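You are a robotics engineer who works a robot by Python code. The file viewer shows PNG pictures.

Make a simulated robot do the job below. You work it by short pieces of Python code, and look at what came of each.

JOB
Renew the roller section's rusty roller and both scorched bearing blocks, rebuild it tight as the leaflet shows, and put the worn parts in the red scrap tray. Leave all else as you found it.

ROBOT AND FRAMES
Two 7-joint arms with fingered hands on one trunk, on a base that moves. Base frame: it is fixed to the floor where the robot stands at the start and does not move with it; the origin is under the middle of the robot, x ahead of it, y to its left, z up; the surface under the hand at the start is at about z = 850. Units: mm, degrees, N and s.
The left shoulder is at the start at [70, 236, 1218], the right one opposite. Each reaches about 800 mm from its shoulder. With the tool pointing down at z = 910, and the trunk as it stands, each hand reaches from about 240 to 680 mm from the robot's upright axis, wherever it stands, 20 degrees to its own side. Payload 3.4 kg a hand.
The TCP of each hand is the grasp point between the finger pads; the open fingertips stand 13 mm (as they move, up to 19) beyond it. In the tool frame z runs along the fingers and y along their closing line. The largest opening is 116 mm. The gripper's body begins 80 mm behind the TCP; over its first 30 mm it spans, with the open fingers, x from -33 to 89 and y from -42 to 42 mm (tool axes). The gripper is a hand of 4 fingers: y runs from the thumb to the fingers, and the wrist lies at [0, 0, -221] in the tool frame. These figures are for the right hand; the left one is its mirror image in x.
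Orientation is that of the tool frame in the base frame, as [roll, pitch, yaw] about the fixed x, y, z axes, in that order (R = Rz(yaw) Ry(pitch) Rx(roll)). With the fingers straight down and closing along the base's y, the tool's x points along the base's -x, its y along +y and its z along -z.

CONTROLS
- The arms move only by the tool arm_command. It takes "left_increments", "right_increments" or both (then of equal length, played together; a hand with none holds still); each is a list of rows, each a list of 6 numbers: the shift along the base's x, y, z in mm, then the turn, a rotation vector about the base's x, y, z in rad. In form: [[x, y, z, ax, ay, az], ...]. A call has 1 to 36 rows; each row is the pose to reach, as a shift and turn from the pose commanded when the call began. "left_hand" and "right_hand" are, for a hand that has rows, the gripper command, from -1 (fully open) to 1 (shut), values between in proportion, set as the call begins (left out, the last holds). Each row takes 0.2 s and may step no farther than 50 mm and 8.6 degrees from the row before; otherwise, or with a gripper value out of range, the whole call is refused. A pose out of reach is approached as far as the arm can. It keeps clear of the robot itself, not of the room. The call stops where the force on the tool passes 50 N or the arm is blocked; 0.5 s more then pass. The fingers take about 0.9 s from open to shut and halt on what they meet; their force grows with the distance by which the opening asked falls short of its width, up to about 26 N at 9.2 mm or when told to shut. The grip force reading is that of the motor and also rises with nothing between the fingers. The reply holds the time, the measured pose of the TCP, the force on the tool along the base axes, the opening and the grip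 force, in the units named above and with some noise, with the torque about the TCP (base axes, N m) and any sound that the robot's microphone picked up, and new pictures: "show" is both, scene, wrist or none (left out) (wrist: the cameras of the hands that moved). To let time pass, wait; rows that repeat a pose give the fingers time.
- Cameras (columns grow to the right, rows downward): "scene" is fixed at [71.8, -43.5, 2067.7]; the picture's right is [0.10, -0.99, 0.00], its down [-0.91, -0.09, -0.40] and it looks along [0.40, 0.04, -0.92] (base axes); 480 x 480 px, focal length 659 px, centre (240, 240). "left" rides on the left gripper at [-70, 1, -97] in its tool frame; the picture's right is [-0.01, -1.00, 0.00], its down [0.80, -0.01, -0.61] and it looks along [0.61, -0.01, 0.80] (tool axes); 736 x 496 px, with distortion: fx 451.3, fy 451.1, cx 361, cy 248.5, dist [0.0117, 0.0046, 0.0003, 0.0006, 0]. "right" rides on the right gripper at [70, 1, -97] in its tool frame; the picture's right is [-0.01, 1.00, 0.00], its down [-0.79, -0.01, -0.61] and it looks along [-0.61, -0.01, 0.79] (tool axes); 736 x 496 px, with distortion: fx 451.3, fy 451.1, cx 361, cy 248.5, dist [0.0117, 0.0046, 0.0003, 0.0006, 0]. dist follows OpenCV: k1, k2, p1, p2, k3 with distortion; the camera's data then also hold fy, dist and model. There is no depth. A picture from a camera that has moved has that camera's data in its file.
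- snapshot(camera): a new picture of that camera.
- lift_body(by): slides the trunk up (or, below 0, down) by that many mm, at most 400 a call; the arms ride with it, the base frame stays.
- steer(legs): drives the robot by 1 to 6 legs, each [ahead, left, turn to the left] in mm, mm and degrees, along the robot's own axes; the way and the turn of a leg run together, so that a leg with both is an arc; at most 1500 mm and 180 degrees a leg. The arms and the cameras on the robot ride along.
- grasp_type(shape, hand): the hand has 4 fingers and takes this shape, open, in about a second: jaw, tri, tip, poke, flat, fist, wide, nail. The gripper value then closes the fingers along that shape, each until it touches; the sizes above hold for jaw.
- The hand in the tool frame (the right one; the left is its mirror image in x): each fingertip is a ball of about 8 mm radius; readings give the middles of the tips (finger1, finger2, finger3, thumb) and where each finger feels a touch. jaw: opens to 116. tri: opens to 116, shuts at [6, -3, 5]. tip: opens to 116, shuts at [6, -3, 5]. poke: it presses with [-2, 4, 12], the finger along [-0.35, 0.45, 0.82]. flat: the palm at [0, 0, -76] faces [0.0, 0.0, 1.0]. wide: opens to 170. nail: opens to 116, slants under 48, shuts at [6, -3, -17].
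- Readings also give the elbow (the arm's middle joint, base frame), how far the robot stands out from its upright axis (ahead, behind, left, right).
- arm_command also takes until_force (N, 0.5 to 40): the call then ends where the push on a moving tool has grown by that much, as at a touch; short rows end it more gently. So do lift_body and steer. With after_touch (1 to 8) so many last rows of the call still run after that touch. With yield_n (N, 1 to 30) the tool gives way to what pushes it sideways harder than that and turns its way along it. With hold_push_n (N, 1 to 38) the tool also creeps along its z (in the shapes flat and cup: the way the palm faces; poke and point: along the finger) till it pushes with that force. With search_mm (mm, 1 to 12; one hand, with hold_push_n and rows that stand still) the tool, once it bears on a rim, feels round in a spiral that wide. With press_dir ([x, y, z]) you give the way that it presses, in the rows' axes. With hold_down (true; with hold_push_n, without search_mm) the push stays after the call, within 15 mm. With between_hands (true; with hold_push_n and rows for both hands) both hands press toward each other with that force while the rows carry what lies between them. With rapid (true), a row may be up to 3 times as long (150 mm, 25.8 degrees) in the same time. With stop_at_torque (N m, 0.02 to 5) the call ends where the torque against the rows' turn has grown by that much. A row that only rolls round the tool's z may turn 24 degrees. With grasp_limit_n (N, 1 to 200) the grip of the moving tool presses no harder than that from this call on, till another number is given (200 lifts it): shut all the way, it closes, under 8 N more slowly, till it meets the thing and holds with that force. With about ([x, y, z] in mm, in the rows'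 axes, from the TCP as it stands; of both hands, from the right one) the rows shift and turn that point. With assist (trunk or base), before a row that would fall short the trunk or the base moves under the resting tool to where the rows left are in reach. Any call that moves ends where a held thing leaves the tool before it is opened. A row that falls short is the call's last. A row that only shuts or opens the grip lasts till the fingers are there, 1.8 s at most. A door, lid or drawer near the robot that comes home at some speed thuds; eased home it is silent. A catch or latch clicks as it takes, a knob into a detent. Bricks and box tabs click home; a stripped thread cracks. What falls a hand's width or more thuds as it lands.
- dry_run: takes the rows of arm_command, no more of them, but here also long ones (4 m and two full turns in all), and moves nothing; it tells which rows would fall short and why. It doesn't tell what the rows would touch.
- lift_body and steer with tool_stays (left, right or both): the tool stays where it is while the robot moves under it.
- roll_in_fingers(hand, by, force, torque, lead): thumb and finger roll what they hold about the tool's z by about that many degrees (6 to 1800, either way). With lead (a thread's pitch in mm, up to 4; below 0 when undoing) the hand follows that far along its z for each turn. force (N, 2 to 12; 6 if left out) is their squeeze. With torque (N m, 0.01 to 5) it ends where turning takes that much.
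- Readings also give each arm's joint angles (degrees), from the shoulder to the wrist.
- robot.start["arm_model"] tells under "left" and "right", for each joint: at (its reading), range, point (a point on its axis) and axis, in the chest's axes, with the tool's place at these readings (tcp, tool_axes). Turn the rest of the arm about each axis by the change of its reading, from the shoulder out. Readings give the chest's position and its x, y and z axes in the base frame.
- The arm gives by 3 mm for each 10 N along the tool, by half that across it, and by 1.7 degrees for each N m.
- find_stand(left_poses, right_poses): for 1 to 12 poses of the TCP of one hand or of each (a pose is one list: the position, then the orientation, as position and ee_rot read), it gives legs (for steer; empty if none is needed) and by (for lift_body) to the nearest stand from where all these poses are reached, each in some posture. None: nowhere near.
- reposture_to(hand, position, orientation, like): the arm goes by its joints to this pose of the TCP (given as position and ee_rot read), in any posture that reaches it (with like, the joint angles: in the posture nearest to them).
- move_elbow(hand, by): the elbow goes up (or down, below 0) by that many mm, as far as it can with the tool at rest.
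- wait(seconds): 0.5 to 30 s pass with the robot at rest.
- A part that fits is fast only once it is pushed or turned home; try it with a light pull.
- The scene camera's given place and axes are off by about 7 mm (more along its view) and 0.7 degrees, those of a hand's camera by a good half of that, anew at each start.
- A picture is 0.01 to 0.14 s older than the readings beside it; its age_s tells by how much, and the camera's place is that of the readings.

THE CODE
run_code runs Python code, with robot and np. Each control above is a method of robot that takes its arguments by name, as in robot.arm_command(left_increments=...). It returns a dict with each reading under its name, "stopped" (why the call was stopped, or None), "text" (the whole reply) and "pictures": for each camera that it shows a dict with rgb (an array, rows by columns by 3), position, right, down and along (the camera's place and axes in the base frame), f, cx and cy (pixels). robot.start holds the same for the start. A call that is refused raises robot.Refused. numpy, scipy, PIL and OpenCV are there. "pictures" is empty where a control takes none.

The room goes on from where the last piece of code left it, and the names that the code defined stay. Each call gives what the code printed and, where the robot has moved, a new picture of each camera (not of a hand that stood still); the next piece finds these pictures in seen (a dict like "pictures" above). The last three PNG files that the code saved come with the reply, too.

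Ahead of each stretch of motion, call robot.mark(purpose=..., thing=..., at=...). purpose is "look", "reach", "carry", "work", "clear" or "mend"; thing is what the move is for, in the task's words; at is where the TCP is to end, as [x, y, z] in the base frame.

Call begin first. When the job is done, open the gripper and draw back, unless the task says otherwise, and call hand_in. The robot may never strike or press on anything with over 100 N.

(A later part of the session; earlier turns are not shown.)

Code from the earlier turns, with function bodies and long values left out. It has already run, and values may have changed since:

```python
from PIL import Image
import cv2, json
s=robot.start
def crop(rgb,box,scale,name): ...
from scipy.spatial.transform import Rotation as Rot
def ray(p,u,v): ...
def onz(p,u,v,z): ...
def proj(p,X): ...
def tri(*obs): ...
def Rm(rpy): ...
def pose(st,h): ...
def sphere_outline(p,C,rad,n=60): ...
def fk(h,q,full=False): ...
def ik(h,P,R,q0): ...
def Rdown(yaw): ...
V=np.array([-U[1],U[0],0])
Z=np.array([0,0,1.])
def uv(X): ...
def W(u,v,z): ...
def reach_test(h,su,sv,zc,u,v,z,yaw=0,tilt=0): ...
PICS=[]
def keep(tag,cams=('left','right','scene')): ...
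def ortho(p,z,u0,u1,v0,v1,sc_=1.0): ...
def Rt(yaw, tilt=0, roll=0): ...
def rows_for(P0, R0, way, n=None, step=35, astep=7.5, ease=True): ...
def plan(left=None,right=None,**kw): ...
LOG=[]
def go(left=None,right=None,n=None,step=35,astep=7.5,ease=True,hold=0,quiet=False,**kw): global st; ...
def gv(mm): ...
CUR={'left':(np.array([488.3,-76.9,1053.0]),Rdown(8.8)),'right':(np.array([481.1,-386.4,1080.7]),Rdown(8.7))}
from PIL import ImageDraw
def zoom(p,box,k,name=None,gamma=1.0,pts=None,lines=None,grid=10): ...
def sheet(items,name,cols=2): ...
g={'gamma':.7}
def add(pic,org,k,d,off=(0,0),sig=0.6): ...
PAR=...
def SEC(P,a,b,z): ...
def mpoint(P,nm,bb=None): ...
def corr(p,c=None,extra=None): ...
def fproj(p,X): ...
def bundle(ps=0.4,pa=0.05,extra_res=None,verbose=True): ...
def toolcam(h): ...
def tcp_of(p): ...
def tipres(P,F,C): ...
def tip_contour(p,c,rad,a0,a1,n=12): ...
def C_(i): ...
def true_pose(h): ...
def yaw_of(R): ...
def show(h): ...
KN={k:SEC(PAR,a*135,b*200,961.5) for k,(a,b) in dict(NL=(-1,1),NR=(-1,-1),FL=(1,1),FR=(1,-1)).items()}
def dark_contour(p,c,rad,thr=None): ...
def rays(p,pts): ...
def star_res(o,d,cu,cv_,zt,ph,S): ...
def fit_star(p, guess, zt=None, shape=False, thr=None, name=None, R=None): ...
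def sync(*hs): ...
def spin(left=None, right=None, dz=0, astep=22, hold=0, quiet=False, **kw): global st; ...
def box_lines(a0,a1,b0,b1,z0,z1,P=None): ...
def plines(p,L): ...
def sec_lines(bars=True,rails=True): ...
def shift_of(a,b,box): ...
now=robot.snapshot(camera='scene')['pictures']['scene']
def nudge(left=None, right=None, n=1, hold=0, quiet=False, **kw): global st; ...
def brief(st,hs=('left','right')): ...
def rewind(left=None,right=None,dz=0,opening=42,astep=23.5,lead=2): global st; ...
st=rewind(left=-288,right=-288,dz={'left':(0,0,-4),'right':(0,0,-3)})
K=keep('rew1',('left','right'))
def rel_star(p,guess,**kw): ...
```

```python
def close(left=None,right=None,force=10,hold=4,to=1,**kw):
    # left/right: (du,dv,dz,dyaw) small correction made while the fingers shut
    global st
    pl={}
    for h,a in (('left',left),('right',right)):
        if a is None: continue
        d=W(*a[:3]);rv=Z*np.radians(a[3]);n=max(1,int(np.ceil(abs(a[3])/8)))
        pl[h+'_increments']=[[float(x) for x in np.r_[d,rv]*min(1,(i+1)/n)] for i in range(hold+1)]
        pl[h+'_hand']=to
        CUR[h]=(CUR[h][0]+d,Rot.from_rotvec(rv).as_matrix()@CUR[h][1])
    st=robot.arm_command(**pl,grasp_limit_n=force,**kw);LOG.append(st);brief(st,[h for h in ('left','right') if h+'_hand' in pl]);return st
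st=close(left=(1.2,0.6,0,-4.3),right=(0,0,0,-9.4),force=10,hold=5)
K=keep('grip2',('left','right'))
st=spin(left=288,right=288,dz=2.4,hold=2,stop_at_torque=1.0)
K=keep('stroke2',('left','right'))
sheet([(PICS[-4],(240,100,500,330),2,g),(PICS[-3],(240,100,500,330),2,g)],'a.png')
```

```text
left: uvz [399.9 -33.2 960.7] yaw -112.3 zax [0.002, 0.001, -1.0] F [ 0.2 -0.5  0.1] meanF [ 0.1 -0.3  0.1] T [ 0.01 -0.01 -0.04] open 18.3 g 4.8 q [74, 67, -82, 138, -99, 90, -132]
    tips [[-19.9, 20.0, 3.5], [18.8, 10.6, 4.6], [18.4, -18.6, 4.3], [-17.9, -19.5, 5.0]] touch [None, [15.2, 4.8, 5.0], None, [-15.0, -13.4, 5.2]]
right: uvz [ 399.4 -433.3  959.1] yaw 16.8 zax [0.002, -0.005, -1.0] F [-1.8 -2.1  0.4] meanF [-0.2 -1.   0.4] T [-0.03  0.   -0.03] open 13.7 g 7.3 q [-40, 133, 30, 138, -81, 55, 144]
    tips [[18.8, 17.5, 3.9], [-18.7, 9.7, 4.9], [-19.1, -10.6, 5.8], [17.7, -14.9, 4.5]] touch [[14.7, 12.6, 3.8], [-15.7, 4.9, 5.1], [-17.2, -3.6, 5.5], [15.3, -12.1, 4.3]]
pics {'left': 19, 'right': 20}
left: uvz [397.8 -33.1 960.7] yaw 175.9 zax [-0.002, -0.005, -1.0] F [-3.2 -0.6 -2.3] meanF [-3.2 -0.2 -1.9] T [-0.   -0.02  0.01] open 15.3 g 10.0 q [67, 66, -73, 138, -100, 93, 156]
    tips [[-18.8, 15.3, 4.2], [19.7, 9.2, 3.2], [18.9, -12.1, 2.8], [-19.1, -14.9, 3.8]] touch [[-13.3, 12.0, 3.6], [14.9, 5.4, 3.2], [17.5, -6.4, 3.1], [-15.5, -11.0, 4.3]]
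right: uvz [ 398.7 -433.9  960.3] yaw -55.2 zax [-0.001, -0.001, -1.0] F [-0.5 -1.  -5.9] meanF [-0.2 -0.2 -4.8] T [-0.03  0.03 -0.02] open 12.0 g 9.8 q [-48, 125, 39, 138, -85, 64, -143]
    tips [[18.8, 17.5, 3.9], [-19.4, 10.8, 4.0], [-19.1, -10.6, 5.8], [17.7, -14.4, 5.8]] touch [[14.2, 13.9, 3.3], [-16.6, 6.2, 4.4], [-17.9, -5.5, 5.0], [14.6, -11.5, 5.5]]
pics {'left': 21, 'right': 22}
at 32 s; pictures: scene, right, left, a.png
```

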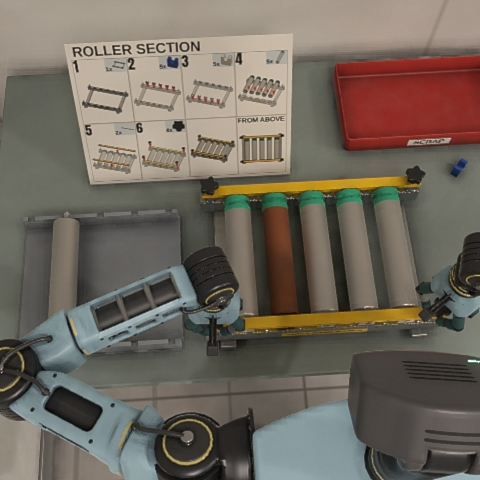

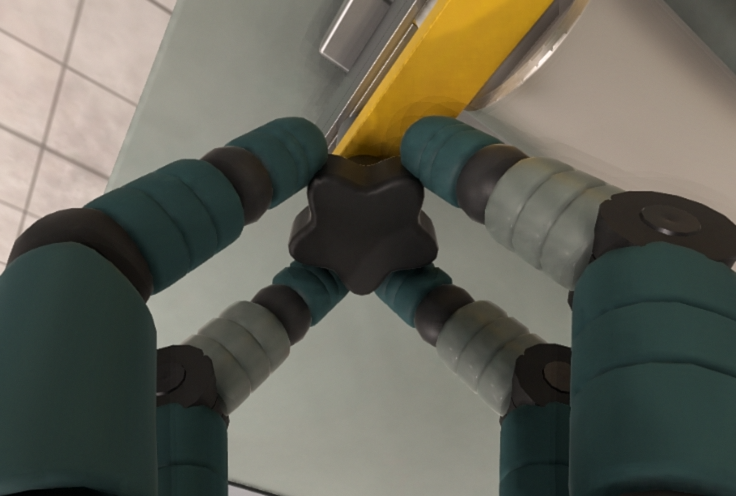

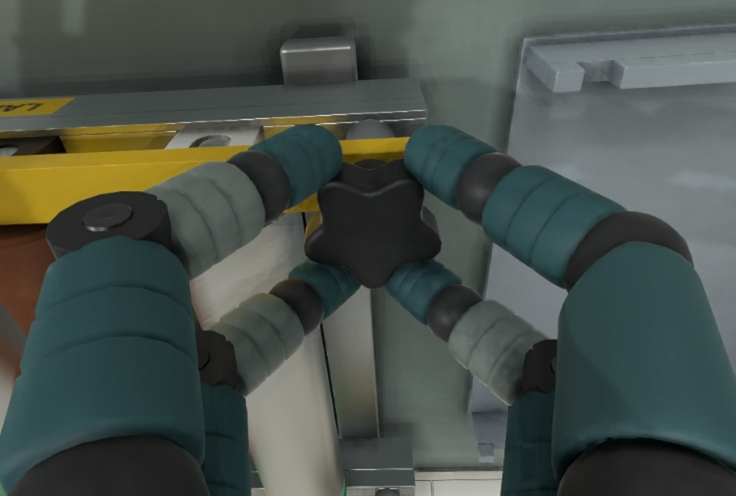

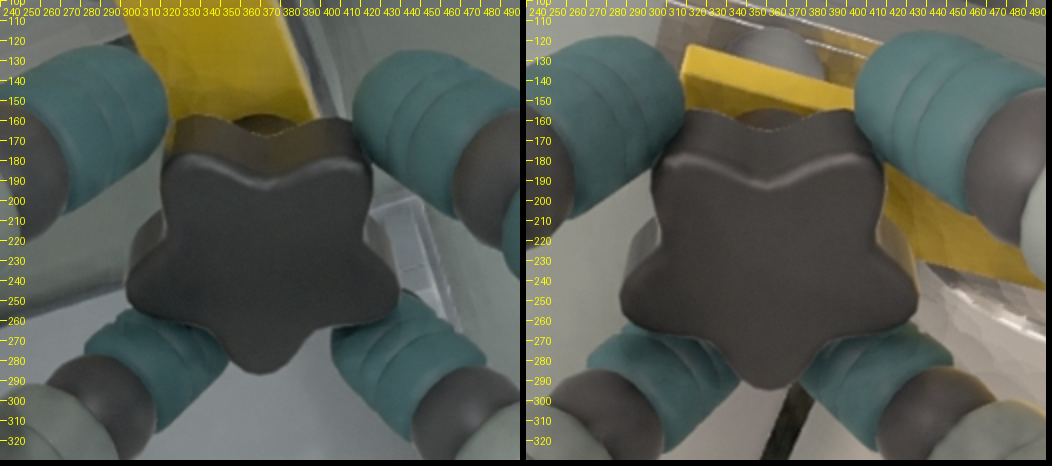

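```python
def shut(hs,force=10,to=1,quiet=False):
    global st
    pl={}
    for h in hs: pl[h+'_increments']=[[0.]*6];pl[h+'_hand']=to
    st=robot.arm_command(**pl,grasp_limit_n=force);LOG.append(st)
    if not quiet: brief(st,hs)
    return st
t0=st['time_s']
st=rewind(left=-288,right=-288,dz={'left':-0.8,'right':-1.2},opening=38,lead=1)
K=keep('rew2',('left','right'))
rel_star(K['left'],KN['NL']+Z*3);rel_star(K['right'],KN['NR']+Z*3);
st=shut(('left','right'));print(st['time_s']-t0)
st=spin(left=288,right=288,dz=2.6,hold=2,stop_at_torque=1.0);print(st['time_s']-t0)
```

```text
left: uvz [397.9 -32.7 960.7] yaw -112.3 zax [-0.004, -0.0, -1.0] F [ 0.4  0.5 -0.5] meanF None T [0.   0.   0.03] open 38.8 g 0.1 q [75, 67, -82, 138, -98, 90, -132]
    tips [[-19.4, 26.5, 4.9], [19.9, 27.0, 4.8], [18.7, -27.4, 4.7], [-19.2, -26.7, 3.7]] touch None
right: uvz [ 399.1 -433.4  960.3] yaw 16.7 zax [-0.0, -0.006, -1.0] F [-0.3  0.2 -1.1] meanF None T [0. 0. 0.] open 37.9 g 0.0 q [-40, 133, 30, 138, -80, 55, 144]
    tips [[19.5, 27.3, 4.4], [-18.6, 27.3, 5.8], [-18.8, -27.7, 4.8], [19.1, -26.9, 5.8]] touch None
pics {'left': 23, 'right': 24}
star [399.34 -32.52 963.72  71.19] med res 0.12 n 216
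   knob top - TCP [ 0.32 -0.39  2.65] lobe phase in hand -32.4
star [ 400.22 -432.7   964.99   14.56] med res 0.53 n 351
   knob top - TCP [ 0.17 -0.23  3.11] lobe phase in hand -2.3
left: uvz [398.  -32.8 960.6] yaw -112.0 zax [-0.001, 0.002, -1.0] F [-0.  -0.3 -0.5] meanF [ 0.1 -0.2  0.2] T [-0.01 -0.03 -0.03] open 14.4 g 8.4 q [75, 67, -82, 138, -98, 91, -132]
    tips [[-19.9, 16.7, 4.6], [19.0, 10.5, 5.0], [18.7, -11.7, 3.1], [-19.1, -15.7, 4.5]] touch [[-14.5, 12.3, 2.8], [16.1, 5.1, 4.5], [15.4, -5.5, 4.4], [-13.7, -12.3, 4.6]]
right: uvz [ 399.1 -433.5  960.4] yaw 16.9 zax [-0.001, -0.004, -1.0] F [-0.2  0.3 -1.3] meanF [-0.  -0.2  0.3] T [0.   0.03 0.  ] open 14.9 g 8.5 q [-39, 133, 30, 138, -80, 56, 144]
    tips [[19.3, 18.4, 4.4], [-19.2, 10.5, 4.9], [-18.4, -12.3, 5.0], [18.7, -17.4, 5.0]] touch [[15.6, 12.4, 4.0], [-16.3, 4.5, 5.2], [-14.7, -6.3, 4.8], [14.6, -12.2, 4.8]]
6.300000000000004
left: uvz [398.  -33.7 963.1] yaw 175.8 zax [-0.0, -0.002, -1.0] F [-3.1 -0.1 -1.9] meanF [-2.  -1.6 -1.7] T [-0.04  0.02 -0.06] open 12.7 g 10.2 q [66, 66, -72, 138, -100, 94, 156]
    tips [[-19.1, 15.0, 4.9], [19.5, 10.7, 4.2], [19.2, -10.1, 3.8], [-19.1, -14.4, 3.8]] touch [[-15.0, 12.2, 5.4], [17.3, 5.1, 4.1], [16.8, -6.0, 3.7], [-14.6, -10.7, 3.4]]
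right: uvz [ 398.5 -432.2  960.8] yaw -55.1 zax [-0.002, -0.003, -1.0] F [-1.3  2.8 -2.2] meanF [-1.1  2.5 -1.2] T [ 0.06 -0.03 -0.03] open 14.8 g 9.4 q [-48, 124, 40, 138, -85, 65, -143]
    tips [[18.6, 16.7, 3.7], [-19.6, 8.7, 4.5], [-18.6, -11.0, 4.3], [18.4, -15.6, 3.7]] touch [[14.3, 13.1, 3.4], [-17.9, 5.0, 4.5], [-16.4, -6.4, 3.6], [15.1, -11.1, 4.5]]
9.800000000000004
at 42 s; pictures: scene, right
```

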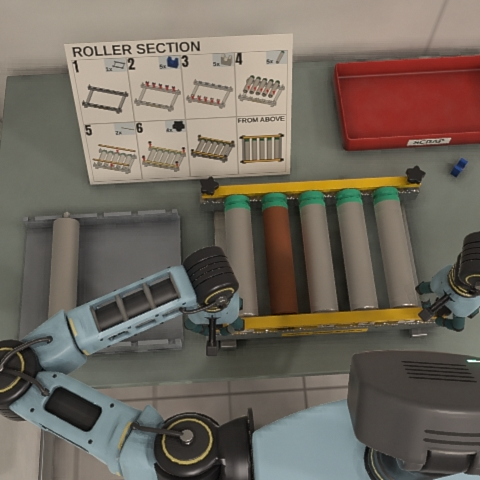

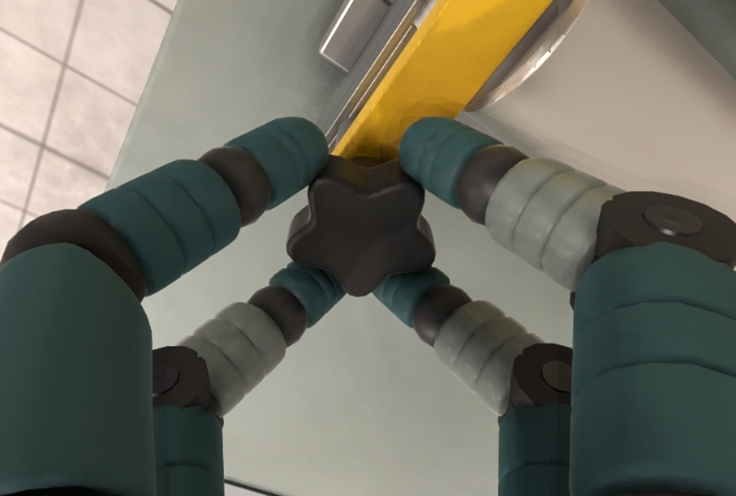

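```python
st=nudge(left=(0,0,1.5),right=(0,0,1.5),hold=2)
```

```text
left: uvz [398.1 -33.7 963.5] yaw 175.8 zax [-0.002, -0.002, -1.0] F [-4.5 -0.8 -5.5] meanF [-4.1 -1.  -5.5] T [ 0.02 -0.   -0.05] open 12.8 g 10.0 q [66, 66, -72, 138, -100, 94, 156]
    tips [[-19.1, 15.0, 4.9], [19.5, 10.7, 4.2], [19.2, -10.1, 3.8], [-19.1, -14.4, 3.8]] touch [[-14.5, 11.7, 4.6], [17.4, 5.1, 4.6], [15.8, -6.3, 3.9], [-15.6, -11.6, 4.2]]
right: uvz [ 398.7 -432.1  961.1] yaw -55.5 zax [-0.005, -0.005, -1.0] F [-0.6  1.7 -3.9] meanF [-0.2  0.5 -3.3] T [ 0.06  0.04 -0.01] open 14.8 g 10.0 q [-48, 124, 40, 138, -85, 65, -143]
    tips [[19.0, 16.3, 4.4], [-19.6, 8.7, 4.5], [-18.6, -11.0, 4.3], [18.9, -16.3, 4.0]] touch [[14.1, 12.9, 3.8], [-16.3, 4.6, 3.9], [-15.7, -6.2, 4.3], [14.7, -12.4, 4.0]]
at 43 s; pictures: scene
```

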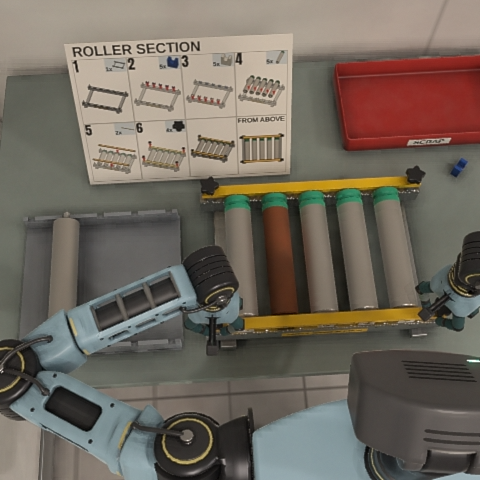

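```python
STROKES={'NL':3,'NR':3}
def undo_stroke(hk,back,up=3.2,ang=288):
    # hk: {hand: knob name}; back: {hand: dz while winding back}
    hs=tuple(hk)
    rewind(**{h:-ang for h in hs},dz=back,opening=38,lead=1)
    K=keep('rew',hs)
    for h in hs: rel_star(K[h],tcp_of(K[h])[0]+Z*2.5)
    shut(hs,quiet=True)
    st=spin(**{h:ang for h in hs},dz=up,hold=2,stop_at_torque=1.0)
    for h in hs: STROKES[hk[h]]=STROKES.get(hk[h],0)+1
    return {h:st[h+'_mean force'][2] for h in hs}
back={'left':-3.0,'right':-3.0}
for i in range(3):
    fz=undo_stroke({'left':'NL','right':'NR'},back);print('==',STROKES,fz)
    back={'left':-2.2,'right':-2.2}
    if max(fz.values())>-1.3: break
```

```text
left: uvz [400.9 -32.9 962.4] yaw -112.3 zax [0.005, 0.002, -1.0] F [-0.3  0.5  0.3] meanF None T [-0.03 -0.01  0.  ] open 38.4 g 0.1 q [72, 67, -78, 138, -99, 92, -132]
    tips [[-19.3, 26.2, 4.8], [18.8, 26.9, 4.7], [19.7, -27.5, 4.9], [-18.2, -26.9, 4.0]] touch None
right: uvz [ 399.5 -432.   962. ] yaw 16.5 zax [0.006, -0.007, -1.0] F [0.5 0.5 0.8] meanF None T [-0.02  0.02 -0.01] open 39.1 g 0.1 q [-38, 135, 28, 138, -78, 53, 144]
    tips [[18.9, 28.3, 4.1], [-18.7, 27.6, 4.6], [-19.2, -27.1, 4.4], [18.9, -27.6, 4.7]] touch None
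pics {'left': 25, 'right': 26}
star [397.78 -33.55 964.61  68.63] med res 0.12 n 212
   knob top - TCP [-0.18 -0.93  1.99] lobe phase in hand -34.8
star [ 401.06 -433.88  965.94   12.18] med res 0.62 n 352
   knob top - TCP [-0.09 -0.86  3.01] lobe phase in hand -4.3
left: uvz [399.8 -33.4 964.3] yaw 175.8 zax [-0.004, -0.003, -1.0] F [ 1.   0.7 -3. ] meanF [ 0.7  0.8 -2.9] T [ 0.04 -0.04 -0.03] open 14.1 g 10.4 q [65, 66, -71, 138, -100, 94, 156]
    tips [[-18.2, 17.8, 4.3], [18.7, 10.0, 4.9], [19.1, -8.8, 5.5], [-18.4, -16.4, 3.6]] touch [[-16.4, 11.7, 3.6], [17.2, 4.3, 5.2], [15.8, -4.3, 4.8], [-16.1, -12.6, 3.8]]
right: uvz [ 400.1 -433.3  961.9] yaw -55.2 zax [-0.003, -0.002, -1.0] F [-0.1 -1.4 -3.2] meanF [ 0.3 -1.1 -3.6] T [ 0.02 -0.01 -0.04] open 15.4 g 9.6 q [-48, 124, 39, 138, -84, 65, -143]
    tips [[18.6, 15.7, 4.4], [-18.9, 8.2, 3.7], [-18.6, -11.8, 3.9], [19.1, -16.2, 4.8]] touch [[14.8, 12.7, 3.9], [-15.2, 2.7, 3.7], [-15.1, -7.6, 4.0], [14.8, -11.7, 3.9]]
== {'NL': 4, 'NR': 4} {'left': -2.9, 'right': -3.63}
left: uvz [399.7 -33.  964.2] yaw -112.4 zax [-0.0, -0.006, -1.0] F [ 0.3  0.1 -0.8] meanF None T [0.01 0.02 0.  ] open 38.5 g 0.1 q [72, 67, -79, 138, -98, 92, -132]
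    tips [[-19.7, 27.6, 5.5], [19.0, 27.6, 4.2], [19.0, -26.7, 4.1], [-17.8, -27.4, 4.3]] touch None
right: uvz [ 398.3 -433.1  962.1] yaw 16.4 zax [0.007, -0.007, -1.0] F [-0.5  0.1 -0.1] meanF None T [-0.01  0.   -0.03] open 37.8 g 0.1 q [-39, 133, 30, 138, -80, 55, 144]
    tips [[19.2, 26.7, 5.5], [-19.1, 28.1, 4.2], [-19.2, -27.4, 5.0], [18.0, -27.7, 4.6]] touch None
pics {'left': 27, 'right': 28}
star [399.06 -33.27 965.42  66.14] med res 0.11 n 220
   knob top - TCP [-0.39 -0.24  1.22] lobe phase in hand 34.6
star [ 398.11 -434.41  966.32   10.45] med res 0.43 n 338
   knob top - TCP [-0.38 -0.11  2.57] lobe phase in hand -6.0
left: uvz [400.2 -33.1 966.6] yaw 175.8 zax [-0.002, -0.005, -1.0] F [-0.5 -0.1 -0.8] meanF [-0.2 -2.2 -1. ] T [-0.01 -0.03 -0.06] open 15.0 g 9.6 q [64, 66, -70, 138, -99, 95, 155]
    tips [[-18.8, 15.5, 3.9], [18.8, 10.2, 3.9], [18.7, -9.8, 4.8], [-19.0, -16.5, 3.9]] touch [[-13.9, 12.3, 4.5], [14.7, 6.1, 4.2], [16.8, -4.8, 3.8], [-14.5, -11.4, 4.2]]
right: uvz [ 398.9 -434.   965.9] yaw -55.5 zax [-0.002, -0.006, -1.0] F [ 0.3  0.4 -0.6] meanF [ 0.  -0.5 -0.2] T [ 0.03 -0.    0.04] open 13.2 g 7.3 q [-48, 124, 41, 138, -84, 66, -143]
    tips [[19.2, 16.9, 4.0], [-18.7, 8.3, 4.1], [-18.6, -11.9, 4.4], [18.4, -15.1, 3.8]] touch [[13.8, 14.1, 3.8], [-15.4, 4.6, 3.6], [-16.0, -7.0, 3.7], [15.1, -9.8, 4.6]]
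== {'NL': 5, 'NR': 5} {'left': -0.95, 'right': -0.16}
at 63 s; pictures: scene, right, left
```

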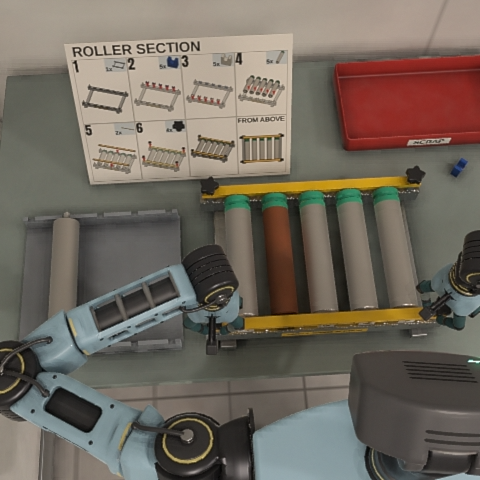

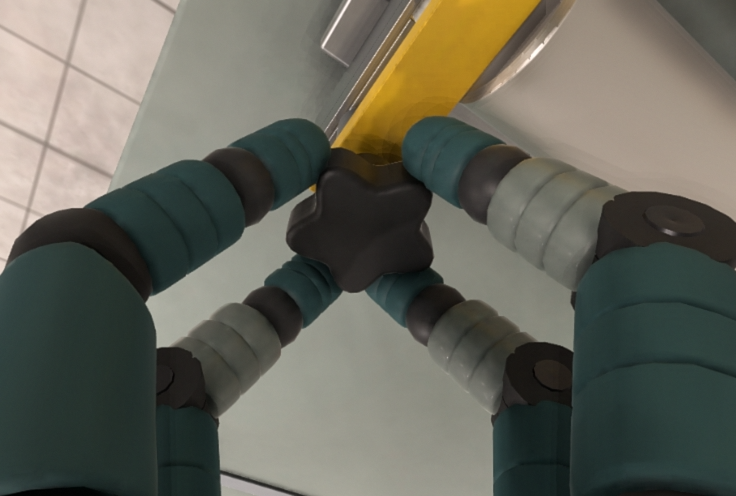

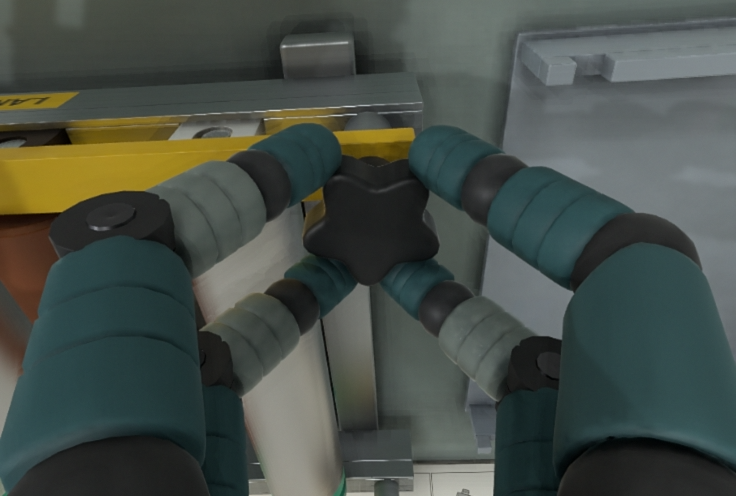

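```python
robot.mark(purpose='carry',thing='near star knobs',at=list(KN['NR']+Z*35))
st=nudge(left=(0,0,28),right=(0,0,28),n=6,until_force=4)
K=keep('offN')
sheet([(K['left'],(260,40,480,320),3,g),(K['right'],(260,40,480,320),3,g)],'a.png')
sheet([(K['scene'],(180,270,260,350),7,g),(K['scene'],(400,260,480,340),7,g)],'b.png')
```

```text
left: uvz [400.3 -33.4 995.3] yaw 175.7 zax [-0.0, -0.002, -1.0] F [ 0.3  0.2 -0.4] meanF None T [ 0.01 -0.03  0.03] open 16.4 g 6.6 q [68, 66, -67, 138, -94, 98, 156]
    tips [[-18.8, 15.5, 3.9], [18.8, 10.2, 3.9], [18.7, -9.8, 4.8], [-19.0, -16.5, 3.9]] touch [[-14.0, 12.3, 3.9], [15.0, 5.8, 3.8], [17.2, -5.4, 3.9], [-15.0, -11.5, 3.5]]
right: uvz [ 398.6 -433.5  993. ] yaw -55.5 zax [-0.002, -0.006, -1.0] F [ 0.2 -0.7 -0.2] meanF None T [ 0.01 -0.03  0.02] open 13.1 g 6.9 q [-44, 122, 43, 139, -79, 70, -145]
    tips [[19.2, 16.9, 4.0], [-18.7, 8.3, 4.1], [-18.6, -11.9, 4.4], [17.6, -14.2, 3.8]] touch [[14.0, 13.8, 4.9], [-15.4, 4.2, 3.8], [-15.9, -7.1, 4.0], [15.0, -10.3, 3.6]]
pics {'left': 29, 'right': 30, 'scene': 31}
at 65 s; pictures: scene, right, left, a.png, b.png
```

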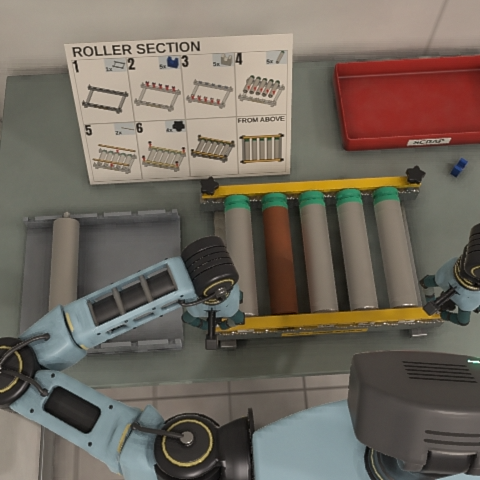

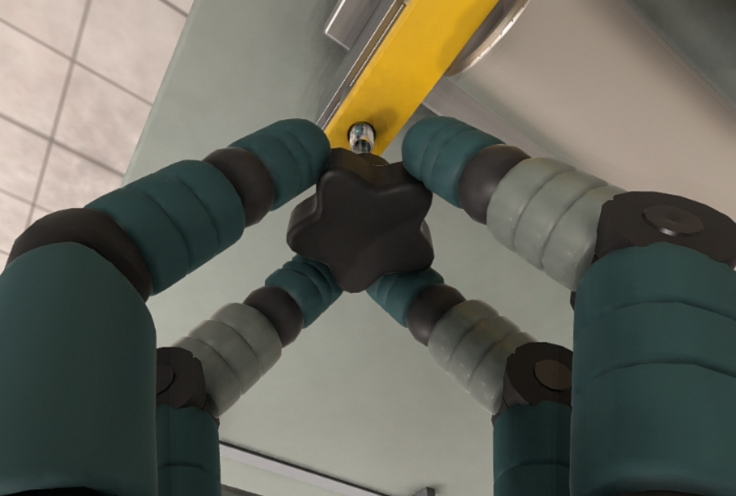

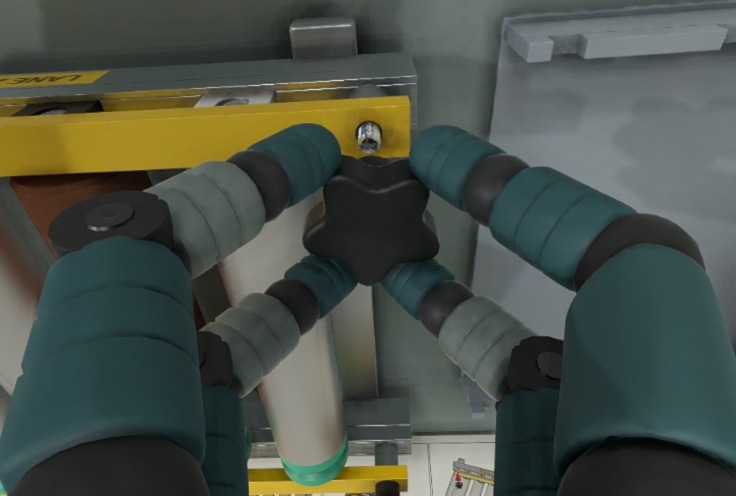

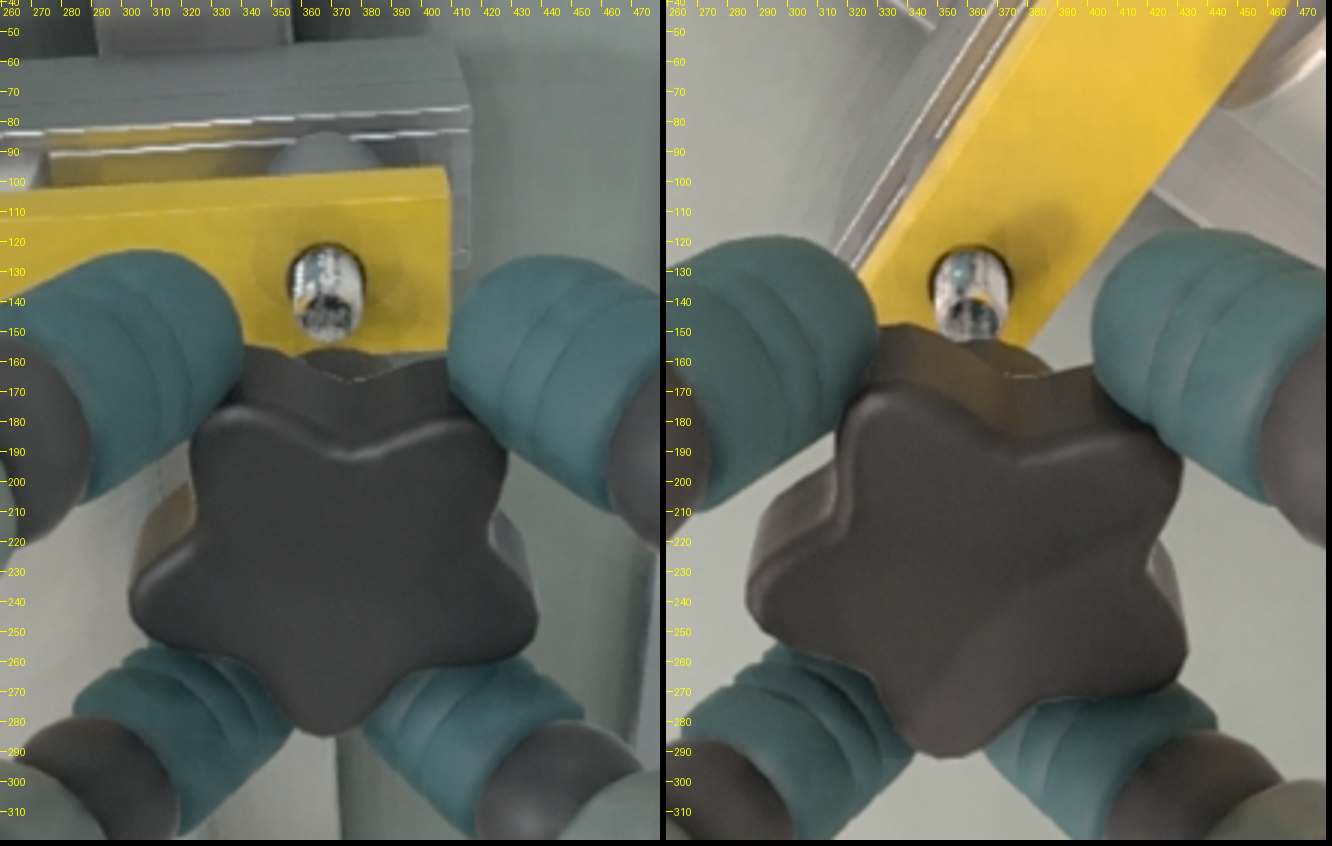

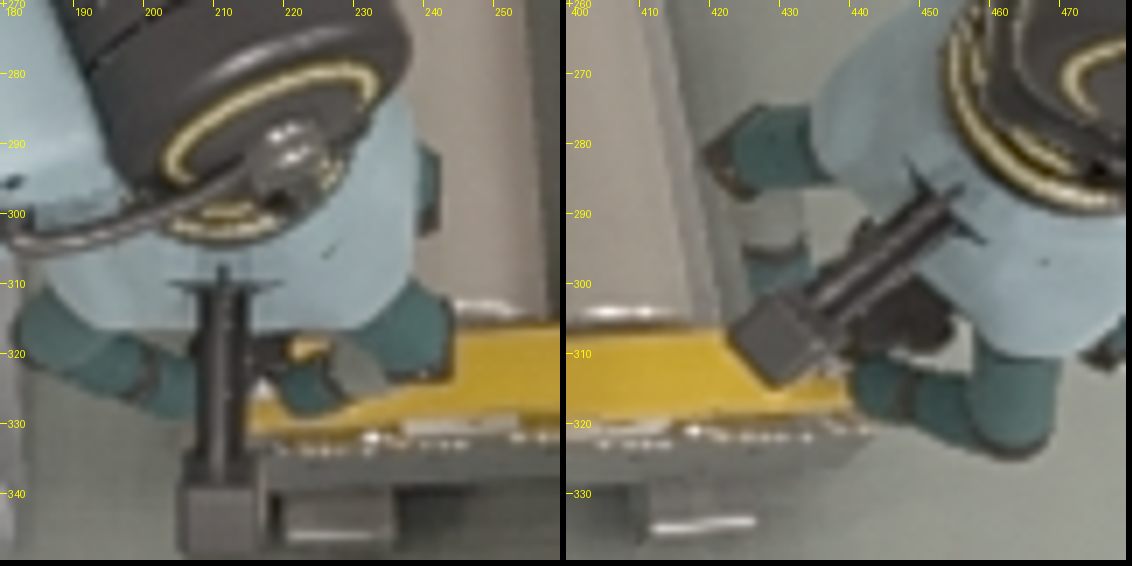

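```python
def ortho_img(p,z,u0,u1,v0,v1,k=1.0,step=100):
    im=Image.fromarray(ortho(p,z,u0,u1,v0,v1,k));d=ImageDraw.Draw(im)
    for u in range(int(np.ceil(u0/step)*step),int(u1),step):
        y=(u1-u)*k;d.line([(0,y),(8,y)],fill=(255,255,0));d.text((10,y-5),str(u),fill=(255,255,0))
    for v in range(int(np.ceil(v0/step)*step),int(v1),step):
        x=(v1-v)*k;d.line([(x,0),(x,8)],fill=(255,255,0));d.text((x+2,8),str(v),fill=(255,255,0))
    return im
ortho_img(C_(30),852,250,1100,-1300,-300,1.0).save('a.png')
ortho_img(C_(29),852,280,900,-300,500,1.3).save('b.png')
def circ(c,r,ax1,ax2,n=48):
    t=np.linspace(0,2*np.pi,n);return c+r*(np.outer(np.cos(t),ax1)+np.outer(np.sin(t),ax2))
p=C_(4);L=[]
for b in (-150,-75):
    for a in (-120,120): L.append(fproj(p,circ(SEC(PAR,a,b,921),25,V,Z)))
zoom(p,(390,0,736,400),3,'c.png',lines=L,grid=20)
```

```text
at 65 s; pictures: a.png, b.png, c.png
```

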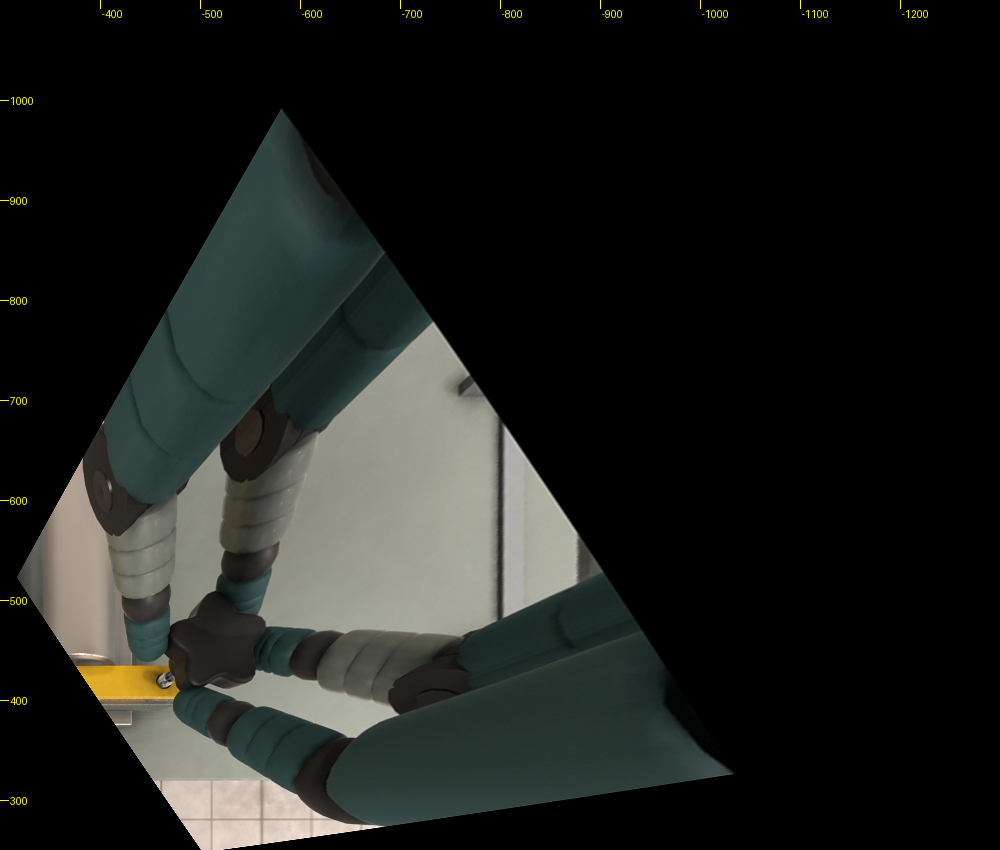

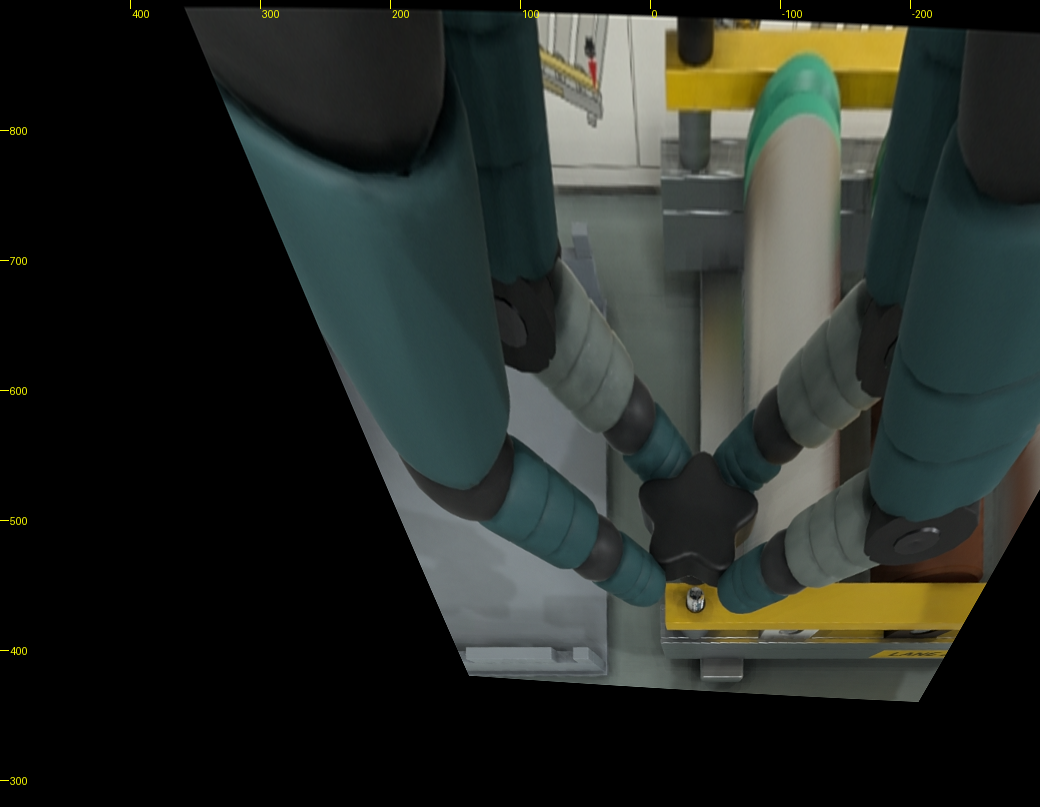

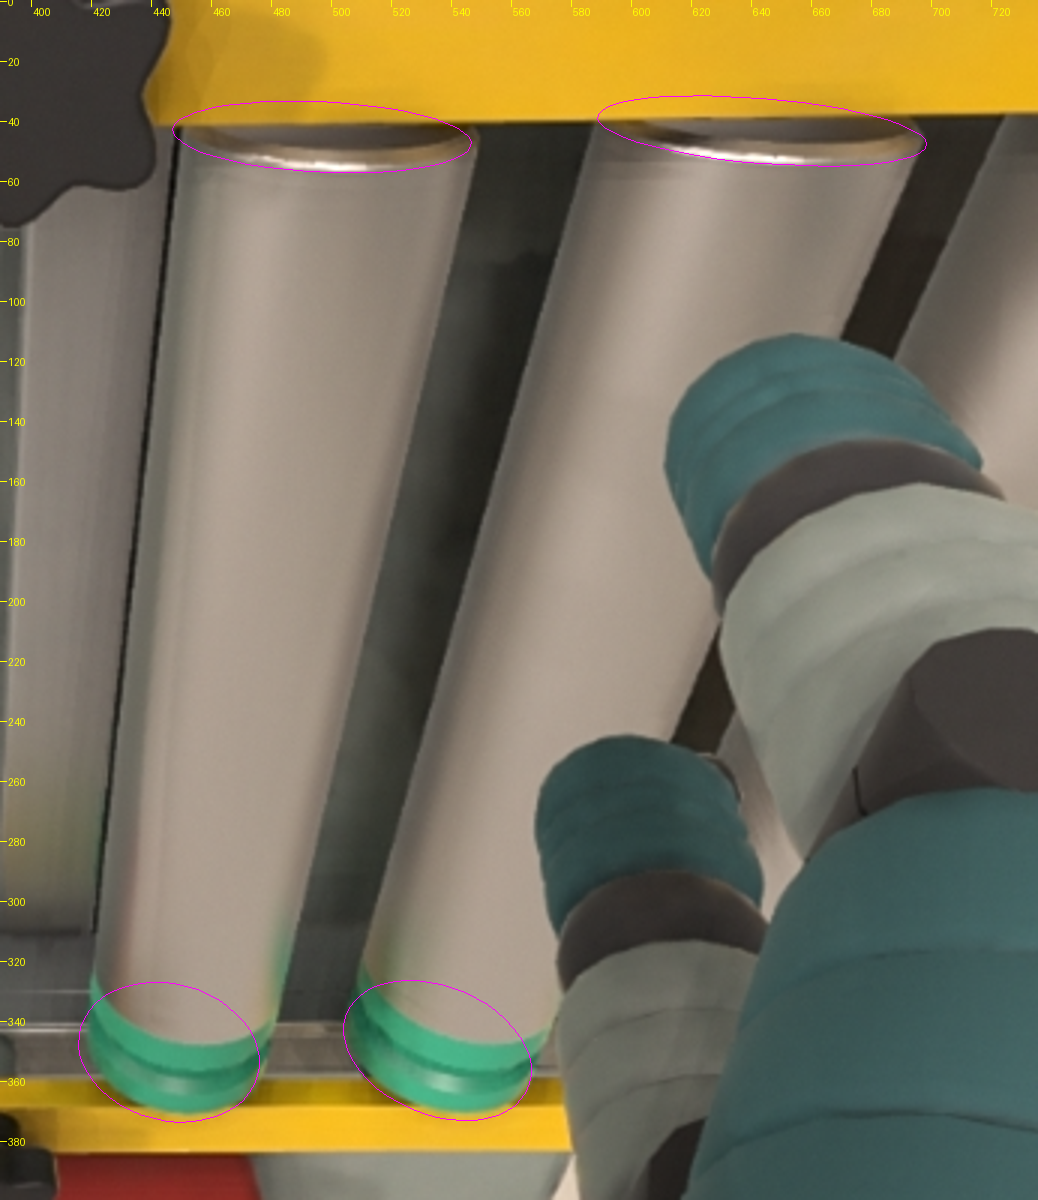

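```python
def sync(*hs):
    for h in hs:
        P1,R1=true_pose(h);P2,R2=pose(st,h)
        CUR[h]=((P1+P2)/2,Rot.from_matrix([R1,R2]).mean().as_matrix())
def yawpath(P0,P1,y0,y1,k=None):
    k=max(1,int(np.ceil(abs(y1-y0)/60))) if k is None else k
    return [(P0+(P1-P0)*i/k,Rt(y0+(y1-y0)*i/k)) for i in range(1,k+1)]
sync('left','right')
rel_star(K['left'],tcp_of(K['left'])[0]+Z*2.5);rel_star(K['right'],tcp_of(K['right'])[0]+Z*2.5)
robot.mark(purpose='carry',thing='near star knobs',at=list(W(460,-530,878)))
st=go(left=yawpath(CUR['left'][0],W(470,120,985),176,125),right=yawpath(CUR['right'][0],W(460,-530,1000),-55,-85))
K=keep('carryN')
ortho_img(corr(K['right']),852,250,1000,-1200,-400,1.3).save('a.png')
```

```text
star [400.77 -32.56 997.08  65.12] med res 0.26 n 193
   knob top - TCP [0.08 0.55 1.61] lobe phase in hand 33.4
star [ 399.47 -432.99  995.74    5.09] med res 0.36 n 202
   knob top - TCP [0.85 0.66 2.67] lobe phase in hand -11.5
left: uvz [468.3 120.4 987.4] yaw 125.0 zax [-0.0, -0.002, -1.0] F [-0.1  0.2 -0.6] meanF None T [-0.01 -0.04 -0.04] open 16.6 g 6.7 q [64, 82, -64, 118, -93, 92, 70]
    tips [[-19.5, 14.5, 3.9], [18.8, 10.2, 3.9], [18.7, -9.8, 4.8], [-19.0, -16.5, 3.9]] touch [[-14.1, 12.2, 3.6], [15.6, 6.9, 3.9], [17.4, -5.5, 4.2], [-15.4, -12.9, 4.4]]
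right: uvz [ 460.7 -531.3 1001.2] yaw -85.0 zax [-0.002, -0.002, -1.0] F [ 0.8 -0.2  0.3] meanF None T [ 0.01  0.01 -0.03] open 13.1 g 6.8 q [-40, 110, 37, 124, -80, 78, -140]
    tips [[19.2, 16.9, 4.0], [-18.7, 8.3, 4.1], [-18.6, -11.9, 4.4], [17.6, -14.2, 3.8]] touch [[14.3, 13.8, 3.9], [-15.3, 4.5, 4.3], [-16.2, -7.4, 3.7], [15.4, -10.4, 3.6]]
pics {'left': 32, 'right': 33, 'scene': 34}
at 67 s; pictures: scene, right, left, a.png
```

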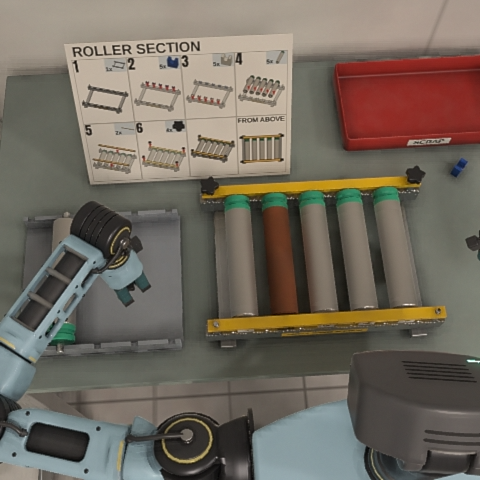

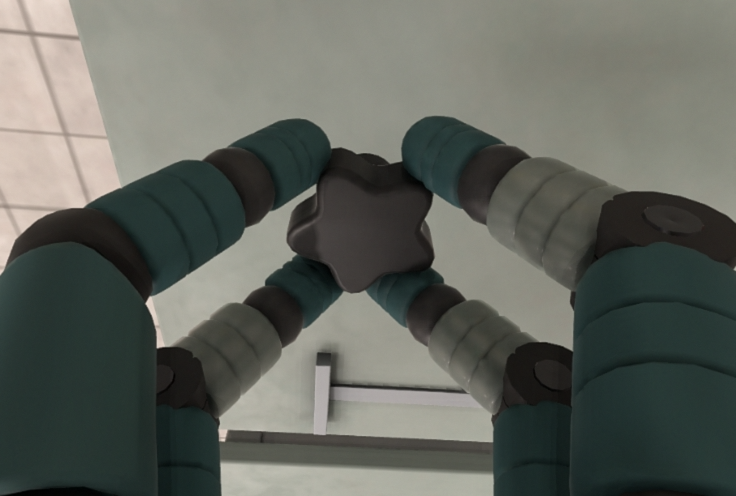

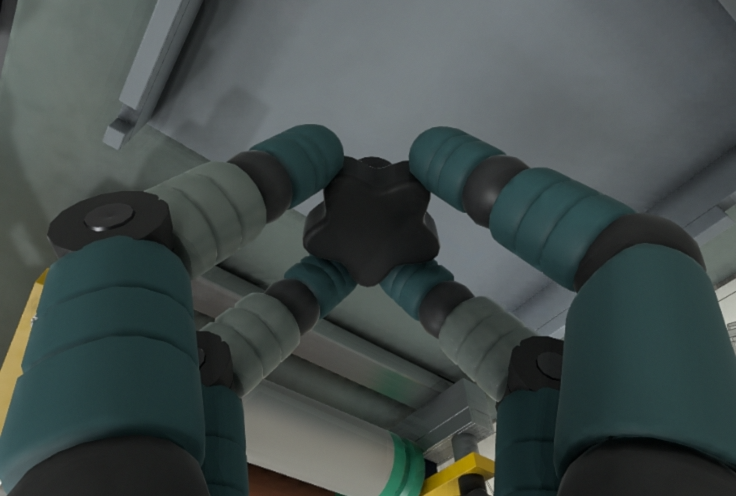

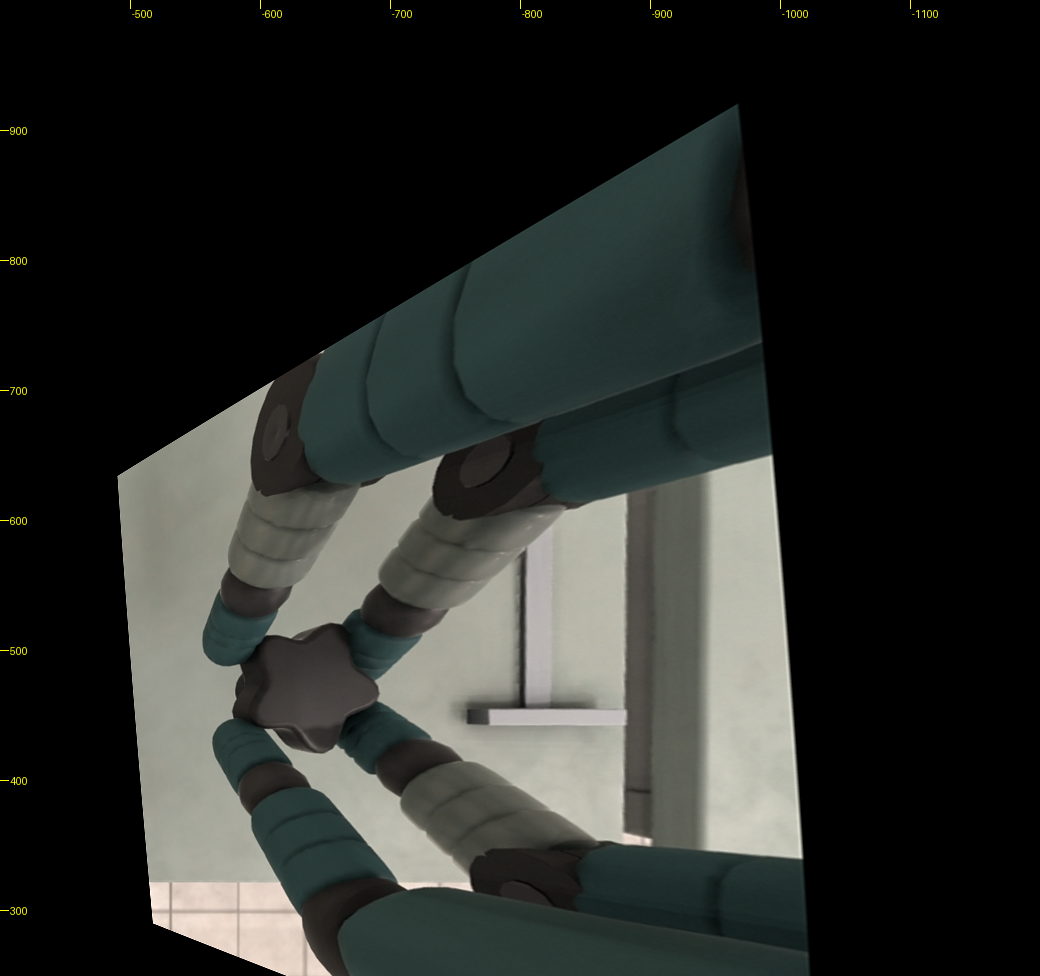

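```python
st=go(left=yawpath(CUR['left'][0],W(470,120,889),125,50),right=yawpath(CUR['right'][0],W(460,-530,884),-85,-190))
for h in ('right','left'):
    st=nudge(**{h:(0,0,-16)},n=8,until_force=1.5)
    print(uv(true_pose(h)[0]))
K=keep('downN')
rel_star(K['left'],tcp_of(K['left'])[0]+Z*2.5);rel_star(K['right'],tcp_of(K['right'])[0]+Z*2.5);
```

```text
left: uvz [467.4 120.6 890.2] yaw 50.2 zax [-0.001, -0.001, -1.0] F [-1.   0.3 -0.6] meanF None T [-0.04  0.01  0.01] open 16.2 g 7.2 q [55, 79, -71, 114, -103, 78, -5]
    tips [[-19.5, 14.5, 3.9], [18.8, 10.2, 3.9], [18.8, -10.9, 4.0], [-18.2, -17.1, 4.4]] touch [[-13.9, 12.6, 4.4], [14.6, 6.4, 3.8], [17.2, -5.1, 4.0], [-14.8, -12.5, 4.6]]
right: uvz [ 459.8 -530.1  886.5] yaw 170.0 zax [0.001, -0.002, -1.0] F [-0.5  0.1  0.1] meanF None T [0.03 0.05 0.02] open 12.6 g 7.5 q [-55, 120, 27, 119, -90, 54, -30]
    tips [[19.2, 16.9, 4.0], [-18.7, 8.3, 4.1], [-18.4, -11.0, 3.4], [17.6, -14.2, 3.8]] touch [[13.5, 13.8, 4.8], [-15.5, 4.3, 3.8], [-15.6, -6.2, 3.4], [15.6, -9.0, 3.8]]
STOPPED: stopped in row 8 (right hand): the force on the tool changed by as much as was asked; the commanded pose now lies on the row's line, as far along as the tool got
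right: uvz [ 459.8 -529.5  872.6] yaw 170.0 zax [0.001, -0.002, -1.0] F [ 0.6  0.8 -0.9] meanF None T [0.02 0.04 0.04] open 13.4 g 8.1 q [-56, 123, 24, 118, -90, 50, -29]
    tips [[19.2, 16.9, 4.0], [-18.7, 8.3, 4.1], [-18.4, -11.0, 3.4], [18.9, -14.3, 4.7]] touch [[13.4, 14.0, 4.4], [-15.3, 3.4, 4.4], [-16.1, -6.2, 3.8], [14.9, -9.6, 4.1]]
   stopped in row 8 (right hand) : the force on the tool changed by as much as was asked; the commanded pose now lies on the row's line, as far along as the tool got
[ 460.41 -529.02  874.28]
STOPPED: stopped in row 7 (left hand): the force on the tool changed by as much as was asked; the commanded pose now lies on the row's line, as far along as the tool got
left: uvz [468.5 120.3 879.9] yaw 50.2 zax [-0.001, -0.001, -1.0] F [ 0.4 -0.1  0.5] meanF None T [-0.04 -0.   -0.02] open 16.5 g 7.1 q [54, 78, -72, 113, -104, 77, -5]
    tips [[-19.5, 14.5, 3.9], [18.8, 10.2, 3.9], [18.9, -9.8, 4.6], [-18.5, -17.0, 4.1]] touch [[-13.4, 12.2, 4.0], [15.2, 5.9, 4.4], [17.2, -5.2, 4.6], [-15.5, -11.9, 4.2]]
   stopped in row 7 (left hand) : the force on the tool changed by as much as was asked; the commanded pose now lies on the row's line, as far along as the tool got
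[469.85 121.41 882.19]
pics {'left': 35, 'right': 36, 'scene': 37}
star [470.98 121.62 885.08  10.61] med res 0.42 n 203
   knob top - TCP [1.13 0.21 2.89] lobe phase in hand 32.5
star [ 465.01 -531.47  881.31   12.39] med res 0.91 n 253
   knob top - TCP [ 4.27 -1.74  7.59] lobe phase in hand -13.7
at 75 s; pictures: scene, right, left
```

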